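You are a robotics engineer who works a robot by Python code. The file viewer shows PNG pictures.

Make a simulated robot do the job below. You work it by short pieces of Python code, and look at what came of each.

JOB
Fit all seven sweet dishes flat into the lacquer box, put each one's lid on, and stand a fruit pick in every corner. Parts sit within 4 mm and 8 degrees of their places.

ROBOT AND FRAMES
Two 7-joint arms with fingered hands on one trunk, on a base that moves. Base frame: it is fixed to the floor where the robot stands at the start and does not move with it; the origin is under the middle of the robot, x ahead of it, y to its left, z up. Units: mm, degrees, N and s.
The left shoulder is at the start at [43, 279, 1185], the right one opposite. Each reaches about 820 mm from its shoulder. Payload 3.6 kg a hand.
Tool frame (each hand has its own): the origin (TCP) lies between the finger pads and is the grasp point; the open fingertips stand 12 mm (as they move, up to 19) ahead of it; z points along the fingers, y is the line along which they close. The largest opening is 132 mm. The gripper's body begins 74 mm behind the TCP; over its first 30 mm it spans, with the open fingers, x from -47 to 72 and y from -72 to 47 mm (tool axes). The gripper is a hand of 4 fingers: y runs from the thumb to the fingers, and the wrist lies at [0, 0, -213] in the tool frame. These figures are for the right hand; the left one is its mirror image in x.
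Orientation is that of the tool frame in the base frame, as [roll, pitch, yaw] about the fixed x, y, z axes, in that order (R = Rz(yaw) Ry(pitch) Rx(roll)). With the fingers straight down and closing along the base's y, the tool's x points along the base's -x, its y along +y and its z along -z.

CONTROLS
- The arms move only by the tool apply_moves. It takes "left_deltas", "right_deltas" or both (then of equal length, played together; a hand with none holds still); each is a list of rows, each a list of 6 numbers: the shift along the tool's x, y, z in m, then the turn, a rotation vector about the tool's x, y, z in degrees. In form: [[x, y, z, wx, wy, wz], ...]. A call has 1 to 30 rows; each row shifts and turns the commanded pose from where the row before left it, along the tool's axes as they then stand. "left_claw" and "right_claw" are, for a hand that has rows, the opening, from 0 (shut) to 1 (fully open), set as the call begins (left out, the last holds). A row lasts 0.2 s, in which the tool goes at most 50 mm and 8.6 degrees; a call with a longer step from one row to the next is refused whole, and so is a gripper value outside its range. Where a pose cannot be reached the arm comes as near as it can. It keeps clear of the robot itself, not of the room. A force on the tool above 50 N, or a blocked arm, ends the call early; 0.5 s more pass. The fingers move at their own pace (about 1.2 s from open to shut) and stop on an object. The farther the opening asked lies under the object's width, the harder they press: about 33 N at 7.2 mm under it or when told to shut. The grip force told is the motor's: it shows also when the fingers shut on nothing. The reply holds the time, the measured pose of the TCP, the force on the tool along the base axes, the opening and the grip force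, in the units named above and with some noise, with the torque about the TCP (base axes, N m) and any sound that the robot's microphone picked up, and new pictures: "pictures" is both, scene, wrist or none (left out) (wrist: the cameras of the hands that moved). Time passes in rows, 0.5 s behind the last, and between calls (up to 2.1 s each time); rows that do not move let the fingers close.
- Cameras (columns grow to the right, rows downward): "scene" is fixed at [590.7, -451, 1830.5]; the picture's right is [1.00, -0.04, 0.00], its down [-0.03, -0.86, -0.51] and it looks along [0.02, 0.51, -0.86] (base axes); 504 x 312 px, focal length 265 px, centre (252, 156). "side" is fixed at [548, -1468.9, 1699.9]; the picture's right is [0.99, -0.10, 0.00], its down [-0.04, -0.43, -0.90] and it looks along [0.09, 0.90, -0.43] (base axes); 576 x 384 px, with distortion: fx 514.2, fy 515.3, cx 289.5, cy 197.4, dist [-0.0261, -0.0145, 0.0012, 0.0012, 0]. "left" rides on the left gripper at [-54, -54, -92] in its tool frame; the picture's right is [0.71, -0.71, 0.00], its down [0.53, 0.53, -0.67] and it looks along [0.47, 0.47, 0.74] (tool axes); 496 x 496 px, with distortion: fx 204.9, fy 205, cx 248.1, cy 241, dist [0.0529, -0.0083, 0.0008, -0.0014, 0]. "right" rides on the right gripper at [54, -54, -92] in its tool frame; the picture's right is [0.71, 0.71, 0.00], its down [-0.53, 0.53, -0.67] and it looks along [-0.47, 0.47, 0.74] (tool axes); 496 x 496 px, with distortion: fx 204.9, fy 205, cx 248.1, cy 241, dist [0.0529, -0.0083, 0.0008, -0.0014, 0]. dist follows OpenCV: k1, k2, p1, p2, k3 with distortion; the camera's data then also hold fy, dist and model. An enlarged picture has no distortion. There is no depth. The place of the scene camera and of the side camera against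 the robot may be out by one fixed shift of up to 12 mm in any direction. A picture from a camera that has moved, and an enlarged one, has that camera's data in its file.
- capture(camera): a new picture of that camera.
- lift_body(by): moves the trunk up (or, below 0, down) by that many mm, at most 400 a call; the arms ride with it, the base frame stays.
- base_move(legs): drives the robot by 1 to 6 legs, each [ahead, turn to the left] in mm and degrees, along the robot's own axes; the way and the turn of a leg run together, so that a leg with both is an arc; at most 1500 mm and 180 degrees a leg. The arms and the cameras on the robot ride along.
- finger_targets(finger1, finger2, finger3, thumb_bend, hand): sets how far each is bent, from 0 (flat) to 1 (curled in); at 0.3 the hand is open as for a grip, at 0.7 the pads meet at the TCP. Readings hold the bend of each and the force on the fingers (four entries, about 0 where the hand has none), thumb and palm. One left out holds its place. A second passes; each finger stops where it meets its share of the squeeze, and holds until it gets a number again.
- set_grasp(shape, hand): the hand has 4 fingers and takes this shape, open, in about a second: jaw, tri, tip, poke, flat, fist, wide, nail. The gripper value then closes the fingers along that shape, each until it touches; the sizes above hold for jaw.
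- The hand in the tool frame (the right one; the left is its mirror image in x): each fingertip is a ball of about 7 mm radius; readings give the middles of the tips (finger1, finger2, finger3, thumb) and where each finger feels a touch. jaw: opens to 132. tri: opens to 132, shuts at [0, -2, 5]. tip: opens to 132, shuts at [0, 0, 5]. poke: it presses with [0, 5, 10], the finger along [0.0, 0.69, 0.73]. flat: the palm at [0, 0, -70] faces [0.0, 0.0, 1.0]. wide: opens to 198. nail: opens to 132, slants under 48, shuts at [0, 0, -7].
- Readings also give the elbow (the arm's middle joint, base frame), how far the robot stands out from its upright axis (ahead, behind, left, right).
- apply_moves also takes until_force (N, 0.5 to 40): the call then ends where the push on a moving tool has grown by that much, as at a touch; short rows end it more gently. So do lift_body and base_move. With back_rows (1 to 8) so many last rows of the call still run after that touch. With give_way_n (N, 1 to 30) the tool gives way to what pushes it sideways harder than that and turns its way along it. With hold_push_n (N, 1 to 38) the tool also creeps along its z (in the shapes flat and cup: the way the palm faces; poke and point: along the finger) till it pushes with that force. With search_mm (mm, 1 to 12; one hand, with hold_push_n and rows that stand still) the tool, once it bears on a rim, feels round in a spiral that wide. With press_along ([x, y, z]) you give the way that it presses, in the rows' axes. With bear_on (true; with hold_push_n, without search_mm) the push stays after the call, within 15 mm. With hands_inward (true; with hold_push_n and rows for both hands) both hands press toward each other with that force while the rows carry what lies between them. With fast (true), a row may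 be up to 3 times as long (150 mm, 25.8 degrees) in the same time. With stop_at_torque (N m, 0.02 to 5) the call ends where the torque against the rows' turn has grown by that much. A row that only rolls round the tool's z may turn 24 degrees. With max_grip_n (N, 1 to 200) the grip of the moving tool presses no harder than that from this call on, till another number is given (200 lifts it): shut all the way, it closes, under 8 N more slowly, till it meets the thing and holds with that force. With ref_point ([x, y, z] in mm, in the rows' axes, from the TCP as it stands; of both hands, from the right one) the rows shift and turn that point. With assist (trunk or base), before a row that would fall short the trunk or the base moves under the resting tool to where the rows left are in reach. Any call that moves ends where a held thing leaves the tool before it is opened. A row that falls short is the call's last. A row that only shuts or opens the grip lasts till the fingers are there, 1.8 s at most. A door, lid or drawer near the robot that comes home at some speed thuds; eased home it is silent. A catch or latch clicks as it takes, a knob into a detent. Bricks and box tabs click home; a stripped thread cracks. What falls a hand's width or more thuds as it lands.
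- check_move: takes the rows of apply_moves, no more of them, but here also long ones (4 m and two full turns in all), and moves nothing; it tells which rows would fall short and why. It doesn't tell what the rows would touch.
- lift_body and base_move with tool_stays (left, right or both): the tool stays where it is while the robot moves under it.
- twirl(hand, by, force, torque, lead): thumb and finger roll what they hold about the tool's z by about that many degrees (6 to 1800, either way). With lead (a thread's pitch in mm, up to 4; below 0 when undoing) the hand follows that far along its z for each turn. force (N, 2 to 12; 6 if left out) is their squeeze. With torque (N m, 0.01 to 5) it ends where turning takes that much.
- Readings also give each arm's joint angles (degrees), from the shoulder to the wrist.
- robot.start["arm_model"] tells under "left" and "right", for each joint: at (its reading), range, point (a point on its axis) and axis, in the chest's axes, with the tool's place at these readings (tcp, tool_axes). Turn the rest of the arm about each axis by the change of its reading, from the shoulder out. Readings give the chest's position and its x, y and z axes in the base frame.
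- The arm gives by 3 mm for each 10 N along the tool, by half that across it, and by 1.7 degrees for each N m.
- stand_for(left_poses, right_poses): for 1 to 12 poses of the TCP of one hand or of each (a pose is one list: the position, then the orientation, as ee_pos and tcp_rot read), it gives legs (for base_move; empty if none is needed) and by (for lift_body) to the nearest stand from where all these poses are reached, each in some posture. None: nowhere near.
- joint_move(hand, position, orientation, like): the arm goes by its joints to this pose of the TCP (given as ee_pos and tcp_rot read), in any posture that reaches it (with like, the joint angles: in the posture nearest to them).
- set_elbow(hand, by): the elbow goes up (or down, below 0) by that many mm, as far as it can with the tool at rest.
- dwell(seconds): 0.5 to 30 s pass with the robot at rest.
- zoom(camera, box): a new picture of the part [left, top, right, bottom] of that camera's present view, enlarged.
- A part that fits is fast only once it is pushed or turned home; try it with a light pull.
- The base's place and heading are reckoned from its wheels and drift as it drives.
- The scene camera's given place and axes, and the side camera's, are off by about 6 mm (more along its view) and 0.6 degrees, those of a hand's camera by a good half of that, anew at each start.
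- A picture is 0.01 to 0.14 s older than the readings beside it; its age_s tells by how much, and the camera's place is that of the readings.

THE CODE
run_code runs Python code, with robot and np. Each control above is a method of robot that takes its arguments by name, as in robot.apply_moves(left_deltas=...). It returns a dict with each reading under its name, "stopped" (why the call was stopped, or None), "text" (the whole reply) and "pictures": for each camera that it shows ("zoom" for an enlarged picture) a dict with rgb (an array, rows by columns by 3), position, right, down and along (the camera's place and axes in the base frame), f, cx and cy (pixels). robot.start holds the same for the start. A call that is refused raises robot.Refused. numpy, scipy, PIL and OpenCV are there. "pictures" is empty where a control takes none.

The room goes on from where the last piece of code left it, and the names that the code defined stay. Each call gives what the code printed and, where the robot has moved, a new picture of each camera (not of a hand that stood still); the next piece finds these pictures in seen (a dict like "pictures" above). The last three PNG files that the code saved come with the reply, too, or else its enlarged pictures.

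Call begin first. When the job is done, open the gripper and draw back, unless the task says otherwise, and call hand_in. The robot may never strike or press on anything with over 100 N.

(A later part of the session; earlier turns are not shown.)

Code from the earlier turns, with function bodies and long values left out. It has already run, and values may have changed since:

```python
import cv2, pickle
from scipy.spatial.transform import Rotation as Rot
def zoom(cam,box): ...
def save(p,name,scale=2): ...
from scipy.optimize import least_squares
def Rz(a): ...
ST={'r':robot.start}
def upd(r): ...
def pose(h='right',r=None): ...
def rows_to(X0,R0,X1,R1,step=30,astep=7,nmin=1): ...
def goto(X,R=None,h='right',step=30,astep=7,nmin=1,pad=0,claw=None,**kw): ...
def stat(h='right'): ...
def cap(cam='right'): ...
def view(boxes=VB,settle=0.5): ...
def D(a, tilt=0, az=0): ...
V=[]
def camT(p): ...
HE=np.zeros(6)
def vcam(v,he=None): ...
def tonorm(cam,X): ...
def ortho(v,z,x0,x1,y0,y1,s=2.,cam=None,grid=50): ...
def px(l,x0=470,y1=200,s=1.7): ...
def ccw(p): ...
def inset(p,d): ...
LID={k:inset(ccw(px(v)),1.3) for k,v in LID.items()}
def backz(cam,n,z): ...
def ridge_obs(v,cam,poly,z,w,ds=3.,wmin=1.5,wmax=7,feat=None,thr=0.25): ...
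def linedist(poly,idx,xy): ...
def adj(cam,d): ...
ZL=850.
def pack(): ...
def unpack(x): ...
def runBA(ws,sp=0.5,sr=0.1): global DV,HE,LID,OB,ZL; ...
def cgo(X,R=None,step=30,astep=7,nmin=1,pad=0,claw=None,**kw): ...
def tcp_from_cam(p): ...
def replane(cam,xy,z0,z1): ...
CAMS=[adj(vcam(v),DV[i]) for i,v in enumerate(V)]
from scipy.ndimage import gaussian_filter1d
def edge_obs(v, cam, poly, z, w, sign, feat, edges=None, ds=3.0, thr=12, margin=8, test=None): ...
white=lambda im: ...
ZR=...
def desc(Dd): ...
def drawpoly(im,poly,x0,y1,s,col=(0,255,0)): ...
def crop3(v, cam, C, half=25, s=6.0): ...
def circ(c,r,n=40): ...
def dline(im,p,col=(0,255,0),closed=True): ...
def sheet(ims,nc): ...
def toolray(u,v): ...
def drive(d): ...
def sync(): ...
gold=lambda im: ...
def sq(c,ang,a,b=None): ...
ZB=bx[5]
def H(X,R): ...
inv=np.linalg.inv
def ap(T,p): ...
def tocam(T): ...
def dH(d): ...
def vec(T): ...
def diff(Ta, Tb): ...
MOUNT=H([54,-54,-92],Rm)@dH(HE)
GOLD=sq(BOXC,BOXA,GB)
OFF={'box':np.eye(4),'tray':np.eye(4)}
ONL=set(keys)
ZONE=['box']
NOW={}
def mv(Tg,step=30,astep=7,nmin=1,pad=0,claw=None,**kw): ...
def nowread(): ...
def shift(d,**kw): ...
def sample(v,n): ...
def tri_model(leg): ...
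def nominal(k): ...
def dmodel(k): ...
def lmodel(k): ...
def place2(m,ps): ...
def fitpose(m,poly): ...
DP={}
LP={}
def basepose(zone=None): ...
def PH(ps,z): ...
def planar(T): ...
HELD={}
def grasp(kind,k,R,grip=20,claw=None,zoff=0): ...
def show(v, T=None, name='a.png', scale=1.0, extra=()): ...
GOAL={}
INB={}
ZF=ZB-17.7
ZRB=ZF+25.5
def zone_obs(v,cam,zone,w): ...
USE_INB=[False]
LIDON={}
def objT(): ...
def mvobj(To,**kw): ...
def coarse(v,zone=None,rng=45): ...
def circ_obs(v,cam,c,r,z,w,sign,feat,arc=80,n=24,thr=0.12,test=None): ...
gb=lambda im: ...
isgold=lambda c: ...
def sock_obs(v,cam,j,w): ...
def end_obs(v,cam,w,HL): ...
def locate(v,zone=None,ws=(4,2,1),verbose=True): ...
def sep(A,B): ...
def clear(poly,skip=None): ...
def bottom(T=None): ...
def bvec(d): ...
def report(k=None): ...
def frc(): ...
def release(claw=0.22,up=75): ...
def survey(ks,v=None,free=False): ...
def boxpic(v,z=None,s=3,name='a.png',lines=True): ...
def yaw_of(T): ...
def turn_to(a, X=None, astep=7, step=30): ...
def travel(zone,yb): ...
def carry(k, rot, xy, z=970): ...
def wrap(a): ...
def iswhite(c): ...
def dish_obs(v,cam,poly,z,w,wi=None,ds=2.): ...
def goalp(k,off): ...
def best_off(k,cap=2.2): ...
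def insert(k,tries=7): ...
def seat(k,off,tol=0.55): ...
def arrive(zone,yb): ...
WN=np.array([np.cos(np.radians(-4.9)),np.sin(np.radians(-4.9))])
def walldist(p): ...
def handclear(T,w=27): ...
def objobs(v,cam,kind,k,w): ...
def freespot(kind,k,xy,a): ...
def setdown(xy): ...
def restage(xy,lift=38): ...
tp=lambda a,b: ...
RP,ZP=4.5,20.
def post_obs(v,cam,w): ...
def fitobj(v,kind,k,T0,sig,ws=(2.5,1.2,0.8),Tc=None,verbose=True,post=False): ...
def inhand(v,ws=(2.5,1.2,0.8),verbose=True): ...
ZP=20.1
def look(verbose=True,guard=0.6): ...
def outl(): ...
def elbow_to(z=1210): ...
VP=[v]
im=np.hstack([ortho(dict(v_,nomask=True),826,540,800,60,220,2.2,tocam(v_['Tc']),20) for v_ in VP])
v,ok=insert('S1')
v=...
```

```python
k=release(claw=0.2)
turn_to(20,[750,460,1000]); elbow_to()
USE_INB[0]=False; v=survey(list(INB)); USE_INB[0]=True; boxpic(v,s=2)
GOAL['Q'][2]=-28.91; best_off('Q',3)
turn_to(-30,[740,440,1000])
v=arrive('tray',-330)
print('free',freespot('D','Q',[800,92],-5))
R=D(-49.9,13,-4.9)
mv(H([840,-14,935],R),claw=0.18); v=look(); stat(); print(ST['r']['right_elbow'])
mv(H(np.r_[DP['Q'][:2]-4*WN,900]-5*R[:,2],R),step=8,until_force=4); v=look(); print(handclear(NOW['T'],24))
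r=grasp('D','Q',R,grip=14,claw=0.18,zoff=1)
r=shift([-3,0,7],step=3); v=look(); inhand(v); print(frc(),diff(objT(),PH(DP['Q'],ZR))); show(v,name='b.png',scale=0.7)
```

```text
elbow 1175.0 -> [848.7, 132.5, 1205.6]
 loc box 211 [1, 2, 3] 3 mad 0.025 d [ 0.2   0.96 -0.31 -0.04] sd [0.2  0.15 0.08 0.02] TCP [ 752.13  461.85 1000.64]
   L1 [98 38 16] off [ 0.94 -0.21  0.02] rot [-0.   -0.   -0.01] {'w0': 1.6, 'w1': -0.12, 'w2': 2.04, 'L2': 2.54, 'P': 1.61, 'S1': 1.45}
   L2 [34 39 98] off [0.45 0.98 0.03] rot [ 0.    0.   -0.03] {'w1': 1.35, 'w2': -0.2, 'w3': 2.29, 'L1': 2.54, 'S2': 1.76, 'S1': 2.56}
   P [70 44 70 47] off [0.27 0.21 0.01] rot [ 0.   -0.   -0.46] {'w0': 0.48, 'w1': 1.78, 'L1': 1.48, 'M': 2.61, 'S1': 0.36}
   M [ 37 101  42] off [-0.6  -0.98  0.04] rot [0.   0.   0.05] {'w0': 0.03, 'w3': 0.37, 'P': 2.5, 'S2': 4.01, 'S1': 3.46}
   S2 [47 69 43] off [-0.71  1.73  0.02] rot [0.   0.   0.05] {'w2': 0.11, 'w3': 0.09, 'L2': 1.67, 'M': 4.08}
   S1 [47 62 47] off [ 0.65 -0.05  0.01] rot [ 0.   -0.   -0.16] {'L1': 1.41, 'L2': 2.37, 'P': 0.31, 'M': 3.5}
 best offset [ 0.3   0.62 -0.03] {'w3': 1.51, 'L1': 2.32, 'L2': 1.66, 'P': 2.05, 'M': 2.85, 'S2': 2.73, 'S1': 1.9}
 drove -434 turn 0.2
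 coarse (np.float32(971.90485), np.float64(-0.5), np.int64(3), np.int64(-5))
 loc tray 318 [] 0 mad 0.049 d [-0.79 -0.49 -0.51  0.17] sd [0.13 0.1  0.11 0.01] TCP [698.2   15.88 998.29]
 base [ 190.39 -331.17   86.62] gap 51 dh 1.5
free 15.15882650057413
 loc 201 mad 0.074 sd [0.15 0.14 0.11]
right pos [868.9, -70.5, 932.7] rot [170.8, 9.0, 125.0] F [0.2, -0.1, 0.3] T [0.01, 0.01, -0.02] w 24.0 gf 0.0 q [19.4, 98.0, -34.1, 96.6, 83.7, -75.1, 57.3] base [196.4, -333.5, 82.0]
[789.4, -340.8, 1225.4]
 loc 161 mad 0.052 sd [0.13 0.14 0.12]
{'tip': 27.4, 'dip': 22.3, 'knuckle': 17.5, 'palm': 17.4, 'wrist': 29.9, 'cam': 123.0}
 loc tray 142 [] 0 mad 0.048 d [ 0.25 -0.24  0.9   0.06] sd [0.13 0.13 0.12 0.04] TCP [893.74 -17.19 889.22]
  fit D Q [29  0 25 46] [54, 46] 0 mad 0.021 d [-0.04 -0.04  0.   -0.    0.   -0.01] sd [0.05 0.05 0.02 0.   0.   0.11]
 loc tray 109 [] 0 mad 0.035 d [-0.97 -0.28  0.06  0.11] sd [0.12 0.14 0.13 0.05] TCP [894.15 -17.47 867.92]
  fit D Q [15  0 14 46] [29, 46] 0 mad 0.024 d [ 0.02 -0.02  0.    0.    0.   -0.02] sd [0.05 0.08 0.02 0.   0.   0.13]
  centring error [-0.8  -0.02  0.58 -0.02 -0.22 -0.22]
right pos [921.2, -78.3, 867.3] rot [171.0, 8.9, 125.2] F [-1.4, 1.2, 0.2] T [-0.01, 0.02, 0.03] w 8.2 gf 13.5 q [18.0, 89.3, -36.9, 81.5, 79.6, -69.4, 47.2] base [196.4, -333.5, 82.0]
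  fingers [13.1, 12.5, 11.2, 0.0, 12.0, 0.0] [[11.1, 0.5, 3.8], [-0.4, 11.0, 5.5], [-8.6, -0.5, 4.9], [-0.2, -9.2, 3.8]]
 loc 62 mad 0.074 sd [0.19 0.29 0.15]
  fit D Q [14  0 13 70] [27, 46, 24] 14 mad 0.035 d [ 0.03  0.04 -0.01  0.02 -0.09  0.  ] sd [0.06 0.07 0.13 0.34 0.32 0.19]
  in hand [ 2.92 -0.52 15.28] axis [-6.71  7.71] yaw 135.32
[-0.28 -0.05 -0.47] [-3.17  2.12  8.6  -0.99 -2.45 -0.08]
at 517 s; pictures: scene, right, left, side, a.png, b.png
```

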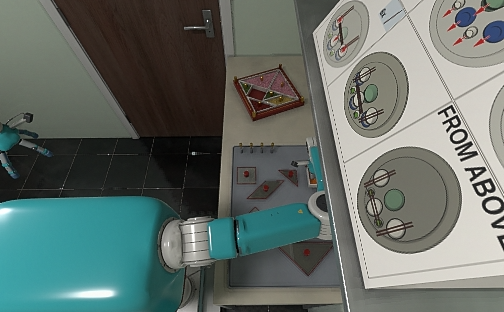

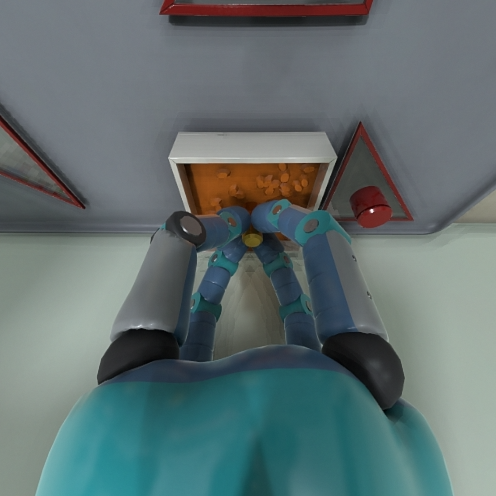

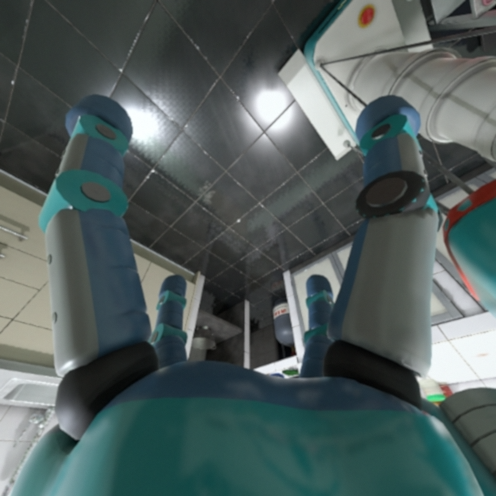

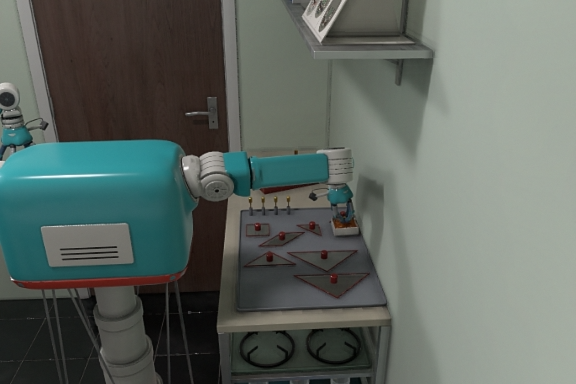

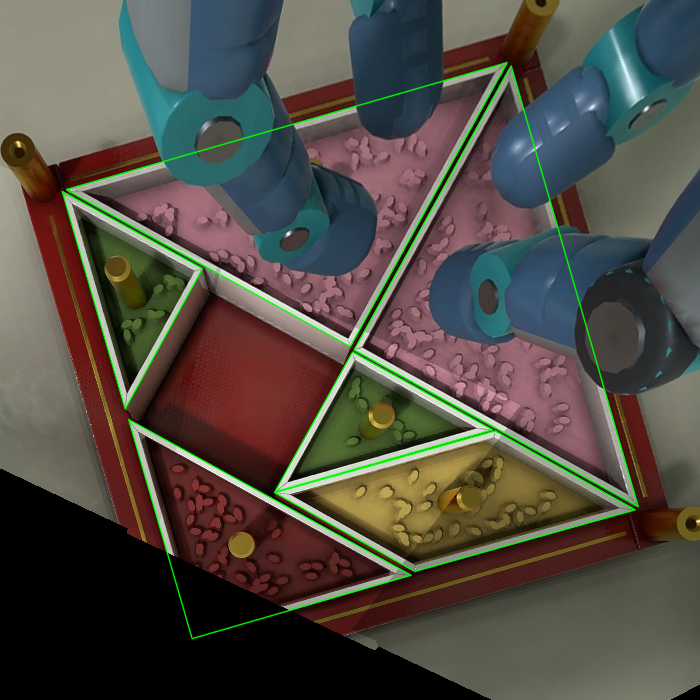

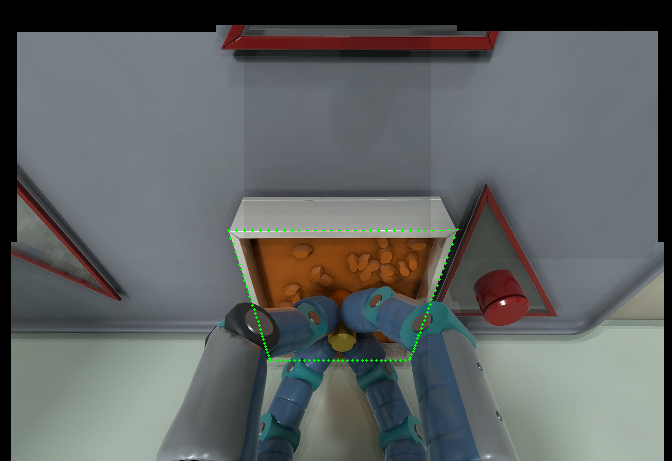

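```python
v=restage([803,94]); print(DP['Q'])
turn_to(-5,[*DP['Q'][:2],935]); v=look(); stat()
r=grasp('D','Q',D(-5),grip=15,claw=0.18)
r=shift([0,0,12],step=4); v=look(); inhand(v); print(frc(),diff(objT(),PH(DP['Q'],ZR))); show(v,name='b.png',scale=0.6)
carry('Q',-24,[720,20]); stat()
v=arrive('box',130); inhand(v,ws=(4,2.5,1.2,0.8))
mvobj(PH(GOAL['Q'],ZRB+62),step=15); v=look(); inhand(v); report(); stat(); show(v,extra=outl())
```

```text
loc 88 mad 0.107 sd [0.21 0.14 0.28]
[ 0.76 -1.56 37.42  0.39 -1.64 -0.32]
 loc 77 mad 0.083 sd [0.22 0.14 0.26]
[-1.11  1.02  6.31  0.35  0.07  0.37]
STOPPED: stopped in row 7 (right hand): the force on the tool changed by as much as was asked; the commanded pose now lies on the row's line, as far along as the tool got
 loc 72 mad 0.139 sd [0.2  0.16 0.26]
[ 0.82  0.35 -0.5  -0.23 -0.09 -0.12] [0.13 0.73 2.31]
 loc 105 mad 0.113 sd [0.2  0.12 0.27]
  fit D Q [39  0 33 46] [72, 46] 0 mad 0.035 d [0.06 0.08 0.   0.   0.   0.02] sd [0.05 0.04 0.02 0.   0.   0.09]
[803.88  94.43  -4.77]
 loc 158 mad 0.044 sd [0.24 0.23 0.14]
right pos [841.8, 40.4, 934.4] rot [-179.8, 0.3, 170.8] F [-1.0, 0.1, 0.0] T [-0.05, -0.03, 0.0] w 23.1 gf 0.1 q [42.2, 76.6, -35.7, 71.3, 82.4, -91.3, 2.0] base [196.4, -333.5, 82.0]
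 loc tray 116 [] 0 mad 0.040 d [ 0.43  0.41  0.25 -0.14] sd [0.19 0.21 0.23 0.05] TCP [803.03  94.5  888.21]
  fit D Q [43  0  0 41] [84] 0 mad 0.012 d [-0.03 -0.    0.    0.   -0.    0.04] sd [0.05 0.05 0.02 0.   0.   0.1 ]
 loc tray 106 [] 0 mad 0.062 d [-1.43 -1.02  0.23  0.01] sd [0.15 0.15 0.16 0.05] TCP [804.31  94.48 867.15]
  fit D Q [33  3  3 30] [6, 63] 0 mad 0.013 d [-0.02  0.01  0.    0.   -0.    0.02] sd [0.06 0.05 0.02 0.   0.   0.12]
  centring error [-0.47 -0.04  0.49 -0.06  0.26 -0.  ]
right pos [841.6, 41.4, 867.2] rot [179.9, 0.3, 170.8] F [0.4, -0.7, -0.3] T [0.0, 0.02, 0.0] w 5.6 gf 10.8 q [37.7, 71.8, -37.1, 68.3, 79.3, -84.1, 1.0] base [196.4, -333.5, 82.0]
  fingers [10.8, 10.6, 9.6, 0.1, 11.3, 0.0] [[9.3, -0.2, 6.3], [0.1, 10.5, 5.3], [-9.7, -0.2, 5.5], [-0.2, -8.8, 5.2]]
 loc 54 mad 0.019 sd [0.22 0.21 0.24]
  fit D Q [56  4  4 51] [8, 60, 47] 12 mad 0.019 d [-0.01  0.01  0.    0.01 -0.01 -0.  ] sd [0.05 0.05 0.12 0.14 0.14 0.08]
  in hand [-0.21  1.22 14.73] axis [0.85 0.31] yaw 179.84
[ 0.04 -0.23 -0.57] [ 0.18  2.8  12.9  -0.8  -1.05  0.29]
right pos [750.0, -30.7, 985.8] rot [179.7, -1.0, 146.9] F [-0.5, 0.2, -1.4] T [0.01, 0.02, -0.01] w 5.0 gf 15.5 q [27.9, 94.7, -26.9, 105.6, 95.8, -86.1, 46.2] base [196.4, -333.5, 82.0]
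 drove 460 turn -0.8
 coarse (np.float32(221.52373), np.float64(-0.5), np.int64(29), np.int64(2))
 loc box 195 [] 0 mad 0.027 d [ 0.03  0.41 -0.26  0.02] sd [0.27 0.27 0.08 0.03] TCP [742.03 450.25 984.67]
 base [204.77 113.23  85.18] gap 75 dh 0.1
  fit D Q [53  1  4 51] [6, 60, 45] 12 mad 0.019 d [-0.05  0.08 -0.07 -0.56 -0.3   0.06] sd [0.05 0.05 0.13 0.15 0.14 0.09]
  in hand [-0.27  1.3  14.66] axis [ 1.15 -0.25] yaw 179.91
 loc 135 mad 0.027 sd [0.28 0.3  0.07]
  fit D Q [52  3  4 48] [7, 60, 40] 12 mad 0.020 d [-0. -0. -0. -0. -0.  0.] sd [0.05 0.05 0.13 0.14 0.15 0.09]
  in hand [-0.28  1.3  14.65] axis [ 1.25 -0.3 ] yaw 179.94
  off goal (box axes) [ 1.31  0.35 61.86] tilt [ 0.3  -0.03] yaw -0.24 bottom z [61.75 61.58 61.98 62.14] clear {'w3': 2.57, 'L1': 1.32, 'L2': 0.86, 'P': 1.35, 'M': 3.34, 'S2': 3.44, 'S1': 1.08}
right pos [783.1, 427.3, 930.5] rot [-179.9, -1.4, 146.4] F [-0.2, 0.1, -0.9] T [0.02, 0.05, 0.0] w 4.6 gf 15.4 q [30.1, 84.8, -31.7, 107.6, 87.1, -85.6, 53.0] base [264.3, 112.8, 80.8]
at 550 s; pictures: scene, right, left, side, b.png, a.png
```

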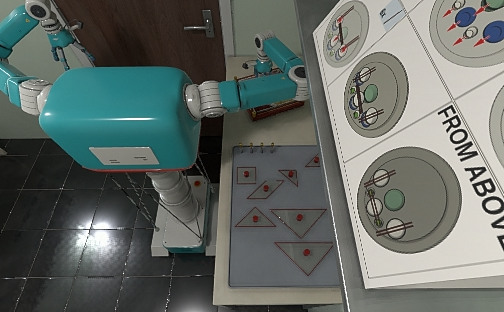

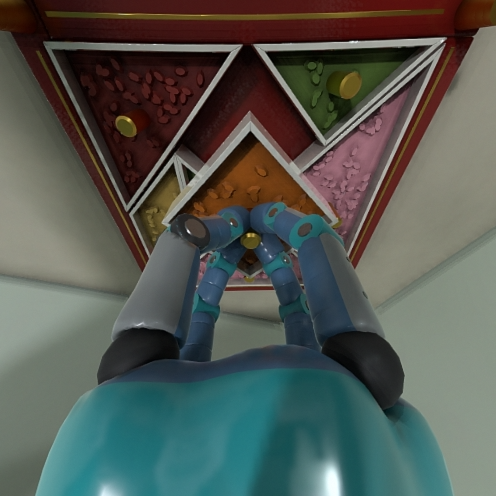

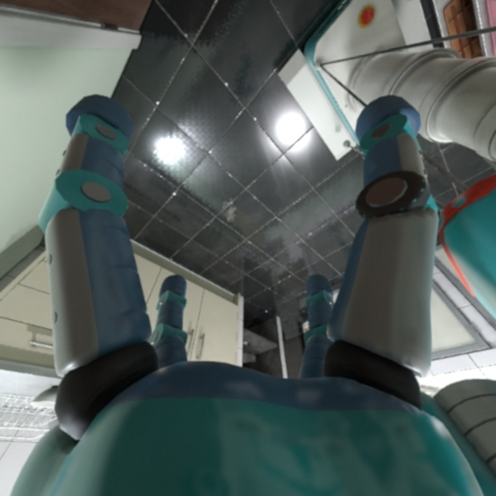

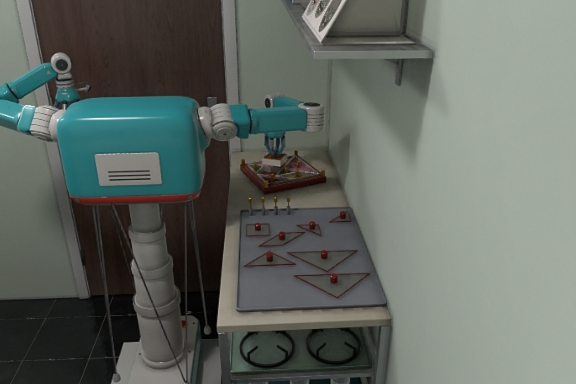

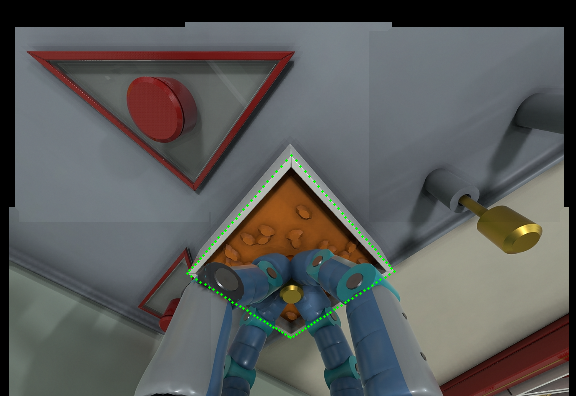

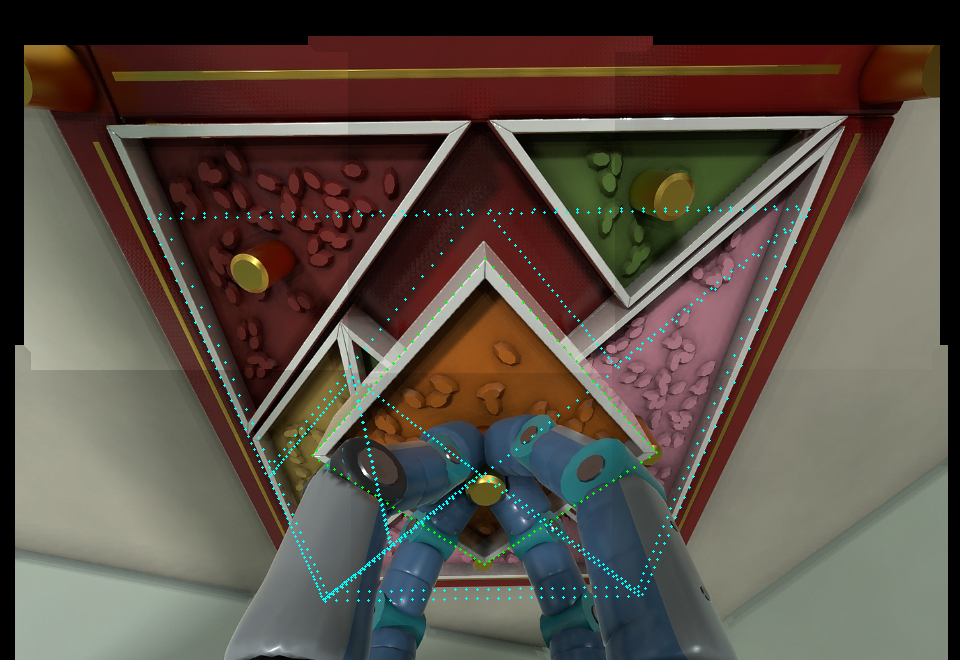

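```python
def coarse(v,zone=None,rng=45,sig=25):
    zone=zone or ZONE[0]
    Tg=H(*vcam(v)); Tc=OFF[zone]@Tg; c=(Tc@inv(MOUNT))[:3,3]
    x0,x1,y0,y1=c[0]-330,c[0]+330,c[1]-330,c[1]+330
    xs=np.arange(x0,x1,1.);ys=np.arange(y0,y1,1.)
    def plane(z):
        G=np.stack(list(np.meshgrid(xs,ys))+[np.full((len(ys),len(xs)),z)],-1); return sample(v,tonorm(tocam(Tc),G))
    def top(f,k=11): return np.clip(f-cv2.medianBlur((f*255).astype(np.uint8),k)/255.,0,1)
    red=lambda im:np.clip((im[...,0]-0.5*(im[...,1]+im[...,2]))/(im.mean(-1)+25),0,1)
    L=[]
    if zone=='box':
        im,ok=plane(ZB); rd=np.clip((im[...,0]-im[...,1])/(im.mean(-1)+25),0,1); L.append((top(np.clip(gold(im),0,1))*(cv2.blur(rd,(11,11))>0.3)*ok,[GOLD]))
        ks=[k for k in INB if k not in LIDON]
        if ks:
            im,ok=plane(ZRB); L.append((np.clip(top(np.clip(im.min(-1)/200,0,1),15)*2,0,1)*ok*0.7,[inset(place2(dmodel(k),INB[k]),1.5) for k in ks]))
        if LIDON:
            im,ok=plane(ZLB); L.append((top(red(im),15)*ok*0.7,[place2(lmodel(k),LIDON[k]) for k in LIDON]))
    else:
        im,ok=plane(ZL); L.append((top(red(im))*ok,[LID[k] for k in ONL]))
    L=[(np.pad(cv2.GaussianBlur(f.astype(np.float32),(0,0),1.2),rng),p) for f,p in L]
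    gx=np.arange(-rng,rng+1); pri=np.exp(-0.5*(gx[None]**2+gx[:,None]**2)/sig**2)*0.3+0.7
    best=(-1,)
    for a in np.arange(-2.5,2.6,0.5):
        m=0
        for fp,polys in L:
            t=np.zeros((len(ys),len(xs)),np.uint8)
            for p in polys:
                q=(p-c[:2])@Rz(a)[:2,:2].T+c[:2]-[x0,y0]; cv2.polylines(t,[np.round(q*16).astype(np.int32)],True,255,1,cv2.LINE_AA,4)
            m=m+cv2.matchTemplate(fp,t.astype(np.float32)/255,cv2.TM_CCORR)
        m=m*pri; j,i=np.unravel_index(m.argmax(),m.shape)
        if m[j,i]>best[0]: best=(float(m[j,i]),float(a),int(i-rng),int(j-rng))
    s,a,dx,dy=best
    A=H([c[0]+dx,c[1]+dy,0],Rz(a))@H([-c[0],-c[1],0],np.eye(3))
    OFF[zone]=inv(A)@OFF[zone]; print(' coarse',best)
ZLB=ZRB+1.5
coarse(v); locate(v); print(basepose())
mvobj(PH(GOAL['Q'],ZRB+60),step=15); v=look(); inhand(v); report(); stat(); show(v,extra=outl())
```

```text
coarse (827.5644695259978, 0.0, -23, -6)
 loc box 449 [] 4 mad 0.044 d [0.54 0.67 0.03 0.01] sd [0.08 0.11 0.04 0.01] TCP [724.6  474.6  930.73]
(array([229.53, 120.83,  85.14]), np.float64(50.81236847749733), np.float64(0.04449056072101598))
 loc 391 mad 0.040 sd [0.08 0.14 0.04]
  fit D Q [52  3  4 50] [7, 60, 42] 12 mad 0.016 d [ 0. -0. -0.  0. -0.  0.] sd [0.05 0.05 0.13 0.14 0.14 0.09]
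  in hand [-0.27  1.28 14.61] axis [ 1.25 -0.27] yaw 179.94
  off goal (box axes) [-0.4  -0.63 59.11] tilt [-0.28  0.11] yaw 0.23 bottom z [59.29 59.34 58.93 58.87] clear {'w3': 0.73, 'L1': 2.53, 'L2': 2.98, 'P': 1.47, 'M': 1.27, 'S2': 3.06, 'S1': 1.32}
right pos [758.3, 422.5, 928.1] rot [-179.5, -1.1, 146.8] F [0.2, -0.2, -0.2] T [0.02, -0.01, 0.03] w 4.6 gf 15.0 q [30.4, 83.8, -32.2, 112.0, 86.3, -86.4, 57.5] base [264.3, 112.8, 80.8]
at 551 s; pictures: scene, right, side, a.png
```

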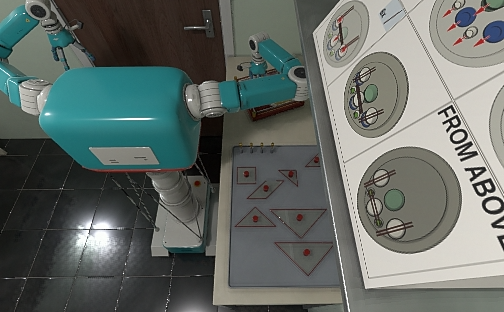

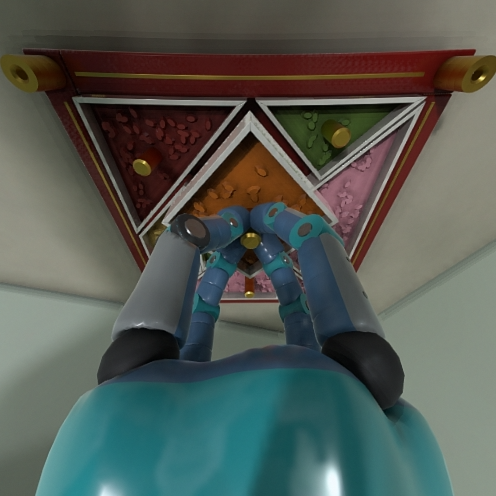

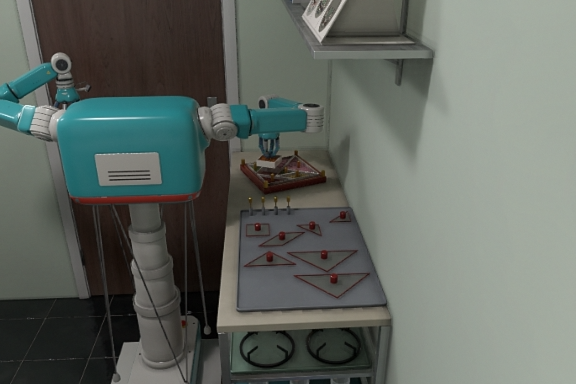

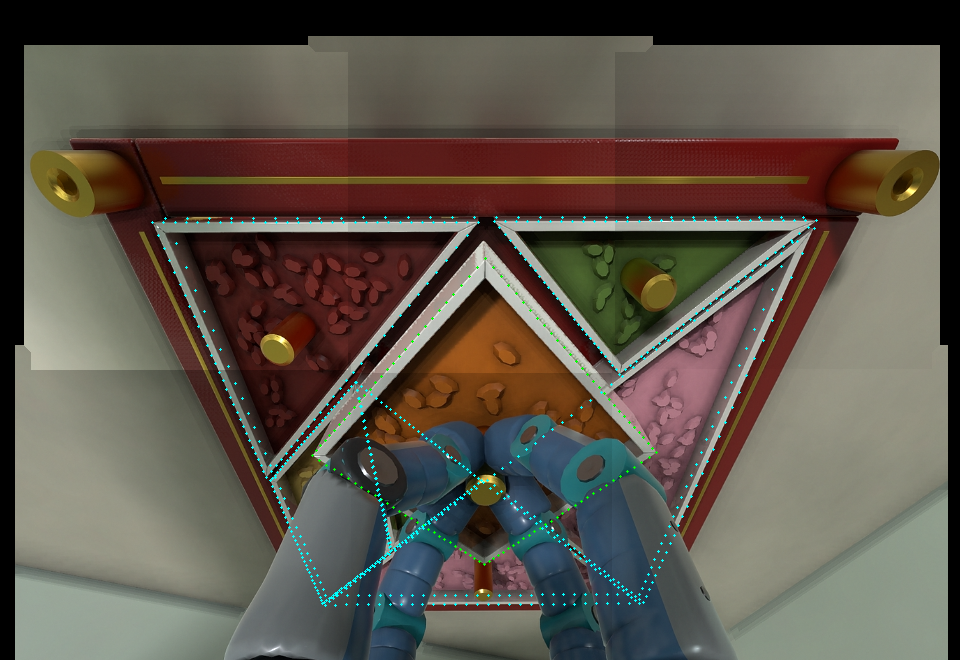

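```python
v,ok=insert('Q')
if ok:
    v=seat('Q',[0.1,0.3],tol=0.9)
    if abs(bottom()[:,2].mean()-ZF)<1:
        k=release(claw=0.2); turn_to(-30,[740,480,1010]); elbow_to()
        USE_INB[0]=False; v=survey(list(INB)); USE_INB[0]=True; boxpic(v,s=2.5,lines=False)
else: show(v,extra=outl())
```

```text
best offset [ 0.31  0.52 -0.08] {'w3': 1.52, 'L1': 2.2, 'L2': 1.68, 'P': 2.01, 'M': 2.74, 'S2': 2.77, 'S1': 1.86}
 loc 363 mad 0.031 sd [0.05 0.11 0.04]
  off goal (box axes) [-0.55  0.03 28.84] tilt [ 0.1 -0.4] yaw -0.22 bottom z [28.43 28.85 29.26 28.83] clear {'w3': 0.85, 'L1': 2.24, 'L2': 2.41, 'P': 2.23, 'M': 1.82, 'S2': 2.56, 'S1': 1.99}
  off goal (box axes) [-0.44  0.79  4.45] tilt [ 0.1  -0.42] yaw -0.26 bottom z [4.02 4.47 4.88 4.43] clear {'w3': 0.96, 'L1': 2.66, 'L2': 1.76, 'P': 2.72, 'M': 2.41, 'S2': 2.07, 'S1': 2.42}
  F [-0.12 -0.1  -0.38]
  off goal (box axes) [0.31 0.47 2.3 ] tilt [0.02 0.16] yaw 0.24 bottom z [2.45 2.24 2.15 2.36] clear {'w3': 1.46, 'L1': 2.47, 'L2': 1.58, 'P': 1.81, 'M': 2.66, 'S2': 2.7, 'S1': 1.67}
  F [-0.33  0.14 -0.61]
STOPPED: stopped in row 5 (right hand): the force on the tool changed by as much as was asked; the commanded pose now lies on the row's line, as far along as the tool got
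  off goal (box axes) [0.38 0.74 0.39] tilt [-0.02  0.14] yaw 0.23 bottom z [0.53 0.37 0.25 0.42] clear {'w3': 1.53, 'L1': 2.59, 'L2': 1.37, 'P': 1.95, 'M': 2.89, 'S2': 2.58, 'S1': 1.8}
  F [0.4  1.78 2.07]
 elbow 1192.4 -> [858.4, 148.1, 1192.4]
 loc box 121 [0] 2 mad 0.020 d [ 0.51 -1.54 -0.22 -0.01] sd [0.23 0.43 0.07 0.02] TCP [ 740.23  480.81 1009.02]
   L1 [26  0 25] off [ 0.75  0.1  -0.  ] rot [-0.   -0.    0.04] {'w0': 1.95, 'w1': 0.01, 'w2': 1.69, 'L2': 2.08, 'P': 1.59, 'S1': 1.45, 'Q': 2.22}
   L2 [ 31 108  98] off [0.46 0.93 0.03] rot [0.   0.   0.02] {'w1': 1.37, 'w2': -0.12, 'w3': 2.28, 'L1': 2.13, 'S2': 1.62, 'S1': 2.28, 'Q': 1.35}
   P [59 47 29  0] off [-0.08  0.34  0.01] rot [-0.  -0.  -0.5] {'w0': 0.54, 'w1': 2.16, 'L1': 1.75, 'M': 2.34, 'S1': 0.12, 'Q': 1.53}
   M [70 94 70] off [-0.72 -1.01  0.03] rot [-0.   -0.    0.06] {'w0': -0.0, 'w3': 0.25, 'P': 2.43, 'S2': 4.02, 'S1': 3.6, 'Q': 3.03}
   S2 [47 69 43] off [-0.76  1.74  0.01] rot [0.   0.   0.03] {'w2': 0.09, 'w3': 0.06, 'L2': 1.66, 'M': 4.08, 'Q': 2.67}
   S1 [43 62 31] off [ 0.75  0.02 -0.01] rot [-0.    0.   -0.23] {'L1': 1.3, 'L2': 2.33, 'P': 0.27, 'M': 3.75, 'Q': 1.7}
   Q [48 48 48 48] off [0.5  0.76 0.06] rot [ 0.   -0.    0.27] {'w3': 1.71, 'L1': 2.17, 'L2': 1.22, 'P': 1.43, 'M': 3.11, 'S2': 2.71, 'S1': 1.6}
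at 566 s; pictures: scene, right, side, a.png
```

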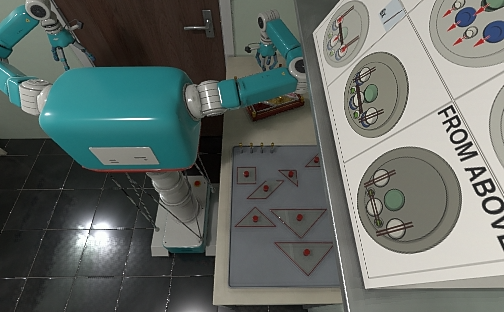

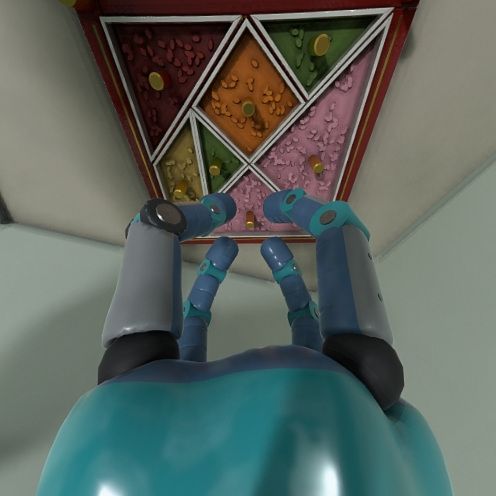

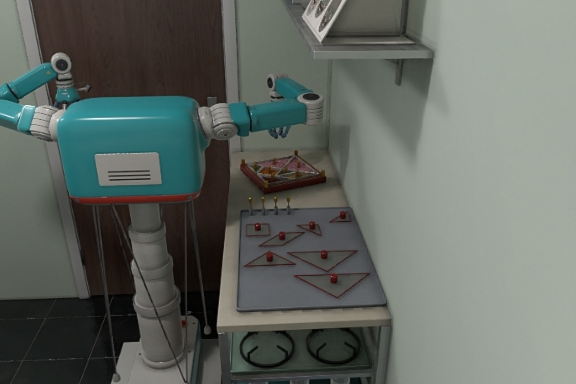

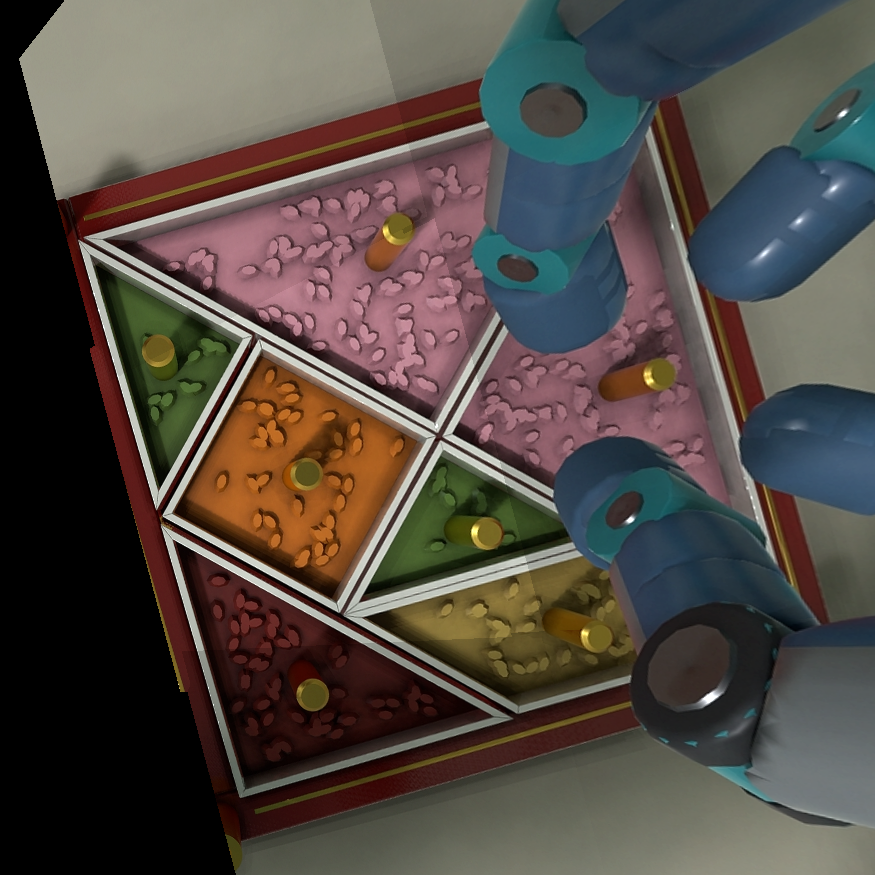

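```python
import pickle
def dump():
    pickle.dump(dict(INB=INB,LIDON=LIDON,LP=LP,OFF=OFF,HE=HE,MOUNT=MOUNT,GOAL=GOAL),open('state.pkl','wb'))
dump()
turn_to(-5,[720,450,1000])
v=arrive('tray',-320)
turn_to(-5,[*LP['S1'][:2],915]); v=look()
# low view of the neighbouring lid's edge
im,pr=crop3(dict(v,nomask=True),tocam(v['Tc']),[*LID['S2'][0],ZL],30,12)
z=zoom('side',[292,214,328,238]); save(z,'b.png',1.6)
r=grasp('L','S1',D(-5),grip=15)
r=shift([0,0,12],step=4); v=look(); inhand(v); print(frc(),diff(objT(),PH(LP['S1'],ZL))); show(v)
```

```text
drove -441 turn 0.3
 coarse (804.6302372533949, -0.5, 1, -6)
 loc tray 243 [] 0 mad 0.042 d [ 0.75  0.09 -0.46 -0.13] sd [0.2  0.22 0.12 0.01] TCP [ 675.74   19.95 1000.08]
 base [ 183.05 -307.66   85.42] gap 61 dh 0.3
 loc 108 mad 0.039 sd [0.17 0.16 0.1 ]
 loc tray 88 [] 0 mad 0.033 d [ 2.56  1.28 -0.26 -0.07] sd [0.14 0.17 0.29 0.02] TCP [786.71   9.51 870.96]
  fit L S1 [15 59 19] [93] 0 mad 0.030 d [-0.01 -0.04  0.    0.   -0.   -0.1 ] sd [0.07 0.07 0.02 0.   0.   0.08]
 loc tray 78 [] 0 mad 0.048 d [-1.86 -1.61 -1.27 -0.02] sd [0.14 0.15 0.28 0.02] TCP [786.7   10.59 851.41]
  fit L S1 [18 24 12] [61] 0 mad 0.097 d [ 0.06 -0.05  0.    0.   -0.   -0.23] sd [0.1  0.08 0.02 0.   0.   0.18]
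  centring error [-0.34 -0.16 -1.14 -0.18  0.32  0.21]
right pos [815.5, -49.2, 849.6] rot [-179.6, -0.2, 169.8] F [0.1, -0.2, 0.4] T [-0.03, 0.01, 0.02] w 16.6 gf 14.8 q [16.6, 85.7, -31.7, 92.1, 85.8, -73.5, 9.8] base [188.4, -314.4, 80.4]
  fingers [13.8, 13.2, 14.0, 0.0, 13.8, 0.0] [[13.8, -1.3, 4.8], [0.0, 14.9, 5.1], [-13.6, 0.5, 4.8], [-0.4, -12.9, 4.0]]
 loc 46 mad 0.015 sd [0.18 0.17 0.39]
  fit L S1 [ 0 10  0] [10] 0 mad 0.009 d [-0.03  0.02 -0.04  0.03  0.05  0.1 ] sd [0.44 0.44 0.6  1.42 1.43 0.91]
  in hand [-0.45  0.45 18.31] axis [-0.7   0.71] yaw 135.14
[-0.17  0.12 -0.15] [ 0.86  0.86 11.78 -0.98  0.97 -0.51]
at 581 s; pictures: scene, right, left, side, b.png, a.png
```

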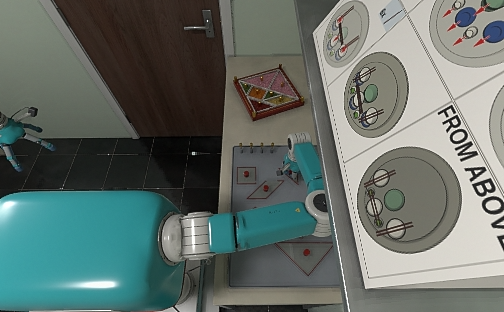

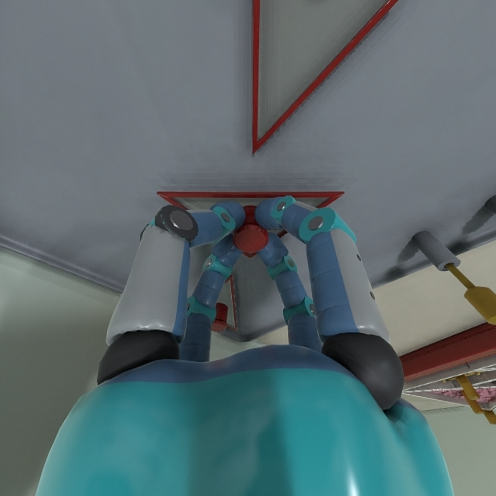

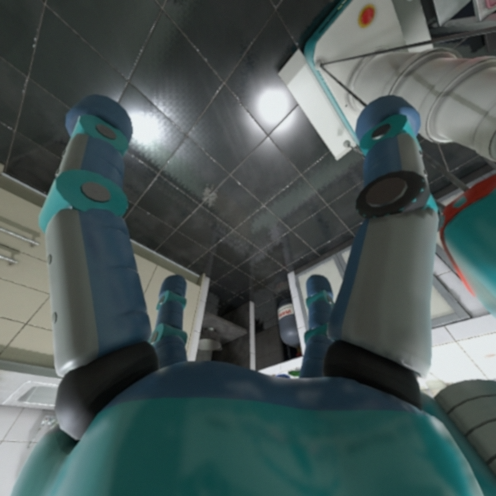

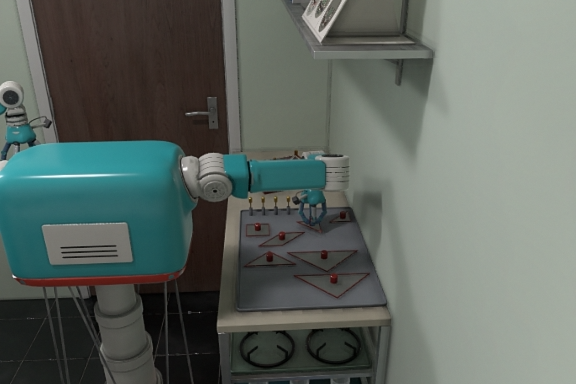

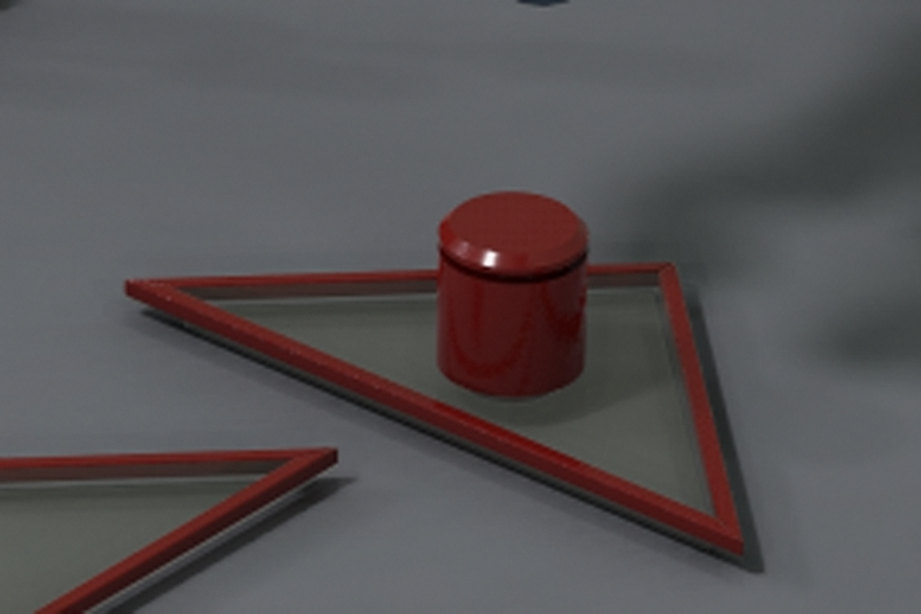

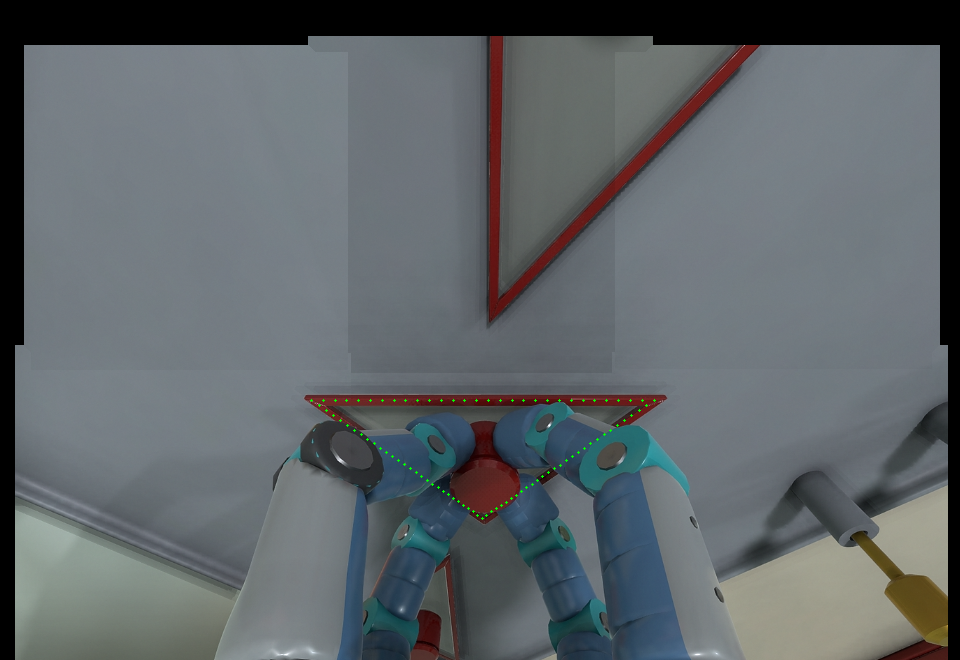

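```python
redf=lambda im:(im[...,0]-0.5*(im[...,1]+im[...,2]))
redn=lambda c:(c[...,0]-0.5*(c[...,1]+c[...,2]))/(c.mean(-1)+25)
tk=lambda a,b: redn(a)>0.35 and redn(b)<0.15
RK,ZK=10.6,21.3
K0={'L2':(787.67,-176.2),'M':(619.81,-164.61),'P':(674.86,-43.67),'Q':(601.75,28.45)}
for w in (1.5,0.8):
    OS=[(i,k,circ_obs(v_,CAMS[i],K0[k],RK,ZL+ZK,w,-1,redf,arc=80,thr=10,test=tk)) for i,v_ in enumerate(V) for k in K0 if np.linalg.norm(CAMS[i][0][:2]-K0[k])<0.95*(CAMS[i][0][2]-853)]; OS=[o for o in OS if len(o[2])>8]
    f=lambda x:np.concatenate([np.linalg.norm(backz(CAMS[i],o,ZL+x[1])[:,:2]-K0[k],axis=1)-x[0] for i,k,o in OS])
    s=least_squares(f,[RK,ZK],loss='cauchy',f_scale=0.15); RK,ZK=s.x; print(s.x,len(s.fun),np.median(np.abs(s.fun)))
# frame section from apparent widths
A=[];b=[]
for (i,k),o in OB.items():
    if k in K0 and len(o):
        pl=place2(lmodel(k),[*K0[k],LP[k][2]]); p0=backz(CAMS[i],o[:,1:3],ZL)
        for e in set(o[:,0].astype(int)):
            m=o[:,0]==e
            if m.sum()>10:
                q=p0[m,:2];u=q[-1]-q[0];u/=np.linalg.norm(u); sd_=abs((CAMS[i][0][:2]-q[0])@[u[1],-u[0]]); A.append([1,sd_/(CAMS[i][0][2]-ZL)]);b.append(np.median(o[m,3]))
FW,FH=np.linalg.lstsq(np.array(A),np.array(b),rcond=None)[0]; print('frame w,h',FW,FH)
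def frame_obs(v,cam,poly,z,w,ds=1.2,margin=5):
    # ridge centres whose width fits the frame's section
    obs=[];t=np.arange(-w-3.5,w+3.51,0.1); nm=v.get('nomask'); v['nomask']=True
    for i in range(len(poly)):
        a=poly[i];b=poly[(i+1)%len(poly)];L=np.linalg.norm(b-a);e=(b-a)/L;nn=np.array([e[1],-e[0]])
        we=FW+FH*abs((cam[0][:2]-a)@nn)/abs(cam[0][2]-z)
        s=np.arange(margin,L-margin,ds)
        G=a+s[:,None,None]*e+t[None,:,None]*nn; G=np.concatenate([G,np.full(G.shape[:2]+(1,),z)],-1)
        im,ok=sample(v,tonorm(cam,G)); f=gaussian_filter1d(redn(im),1,axis=1)
        for j in range(len(s)):
            if not ok[j].all(): continue
            g=f[j];k=np.argmax(np.where(np.abs(t)<=w,g,-9))
            if g[k]<0.4: continue
            gr=gaussian_filter1d(redf(im[j])*0.5/max(redf(im[j])[k],10)+0.5*g/g[k],2,order=1)*10
            ml=(t>-we/2-w)&(t<-we/2+w);mr=(t>we/2-w)&(t<we/2+w)
            l=np.argmax(np.where(ml,gr,-9));r_=np.argmax(np.where(mr,-gr,-9))
            if gr[l]<0.35 or -gr[r_]<0.35: continue
            def sub(k):
                d=gr[k-1]-2*gr[k]+gr[k+1];return t[k]+(np.clip(0.05*(gr[k-1]-gr[k+1])/d,-.1,.1) if d!=0 else 0)
            if l<1 or r_>len(t)-2: continue
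            tl,tr=sub(l),sub(r_)
            if abs(tr-tl-we)>0.6: continue
            obs.append((i,*tonorm(cam,np.r_[a+s[j]*e+nn*(tl+tr)/2,z]),tr-tl-we))
    v['nomask']=nm
    return np.array(obs).reshape(-1,4)
_oo=objobs
def objobs(v,cam,kind,k,w):
    if kind=='D': return _oo(v,cam,kind,k,w)
    m=lmodel(k); o=frame_obs(v,cam,m,0.,w); return [(m,0.,o,0.)] if len(o) else []
def fitobj(v,kind,k,T0,sig,ws=(2.5,1.2,0.8),Tc=None,verbose=True,post=False):
    Tc=v['Tc'] if Tc is None else Tc; d=np.zeros(6); sig=np.array(sig,float)
    rr,zz=(RP,ZP) if kind=='D' else (RK,ZK)
    def To(d): return H(T0[:3,3]+d[:3],Rot.from_rotvec(d[3:],degrees=True).as_matrix()@T0[:3,:3])
    for w in ws:
        cam=tocam(inv(To(d))@Tc); O=objobs(v,cam,kind,k,w); op=[]
        if post:
            v['nomask']=True
            op=post_obs(v,cam,min(w,1.2)) if kind=='D' else circ_obs(v,cam,[0,0],RK,ZK,min(w,1.5),-1,redf,arc=85,thr=10,test=tk,n=30)
            v['nomask']=False
        if not O: print('  no edges for',kind,k); return T0,None
        def res(d,split=False):
            c=tocam(inv(To(d))@Tc)
            e=np.concatenate([linedist(p,o[:,0].astype(int),backz(c,o[:,1:3],z))+off for p,off,o,z in O])
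            if split: return e
            if len(op): e=np.r_[e,np.linalg.norm(backz(c,op,zz)[:,:2],axis=1)-rr]
            fs=max(0.15,w/5)
            return np.r_[np.sign(e)*fs*np.sqrt(np.log1p((e/fs)**2))/0.3,d/sig]
        s=least_squares(res,d);d=s.x
    e=res(d,True); sd=np.sqrt(np.diag(inv(s.jac.T@s.jac)))
    cnt=np.bincount(np.concatenate([o[2][:,0] for o in O]).astype(int)[np.abs(e)<0.4],minlength=len(O[0][0]))
    if verbose: print('  fit',kind,k,cnt,[len(o[2]) for o in O],len(op),'mad %.3f'%np.median(np.abs(e)),'d',d,'sd',sd)
    v['fitsd']=sd
    return To(d),cnt
inhand(v);inhand(v)
cam=tocam(inv(HELD['G'])@MOUNT); o=frame_obs(v,cam,lmodel('S1'),0,0.8); print(np.median(o[:,3]))
im,pr=crop3(dict(v,nomask=True),cam,[0,0,5],60,8); dline(im,pr(circ([0,0,ZK],RK)))
for q in pr(backz(cam,o[:,1:3],0)): cv2.circle(im,(int(q[0]),int(q[1])),2,(0,255,0),-1)
save(im[200:760],'a.png',1)
```

```text
[10.42 20.96] 691 0.191294716522874
[10.43 20.96] 649 0.16835594778143914
frame w,h 2.377669932881939 1.2611640303859373
  fit L S1 [ 2 11  0] [13] 24 mad 0.083 d [ 0.51  0.26 -0.08  0.3  -0.82  0.11] sd [0.23 0.24 0.3  1.03 1.1  0.53]
  in hand [ 0.06  0.71 18.23] axis [0.12 1.01] yaw 135.26
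  fit L S1 [ 0 10  0] [13] 24 mad 0.144 d [ 0.2   0.02 -0.18 -0.55  0.2   0.11] sd [0.3  0.31 0.37 1.19 1.19 0.66]
  in hand [ 0.25  0.72 18.05] axis [-0.09  0.46] yaw 135.37
0.0035093473888339055
at 581 s; pictures: a.png
```

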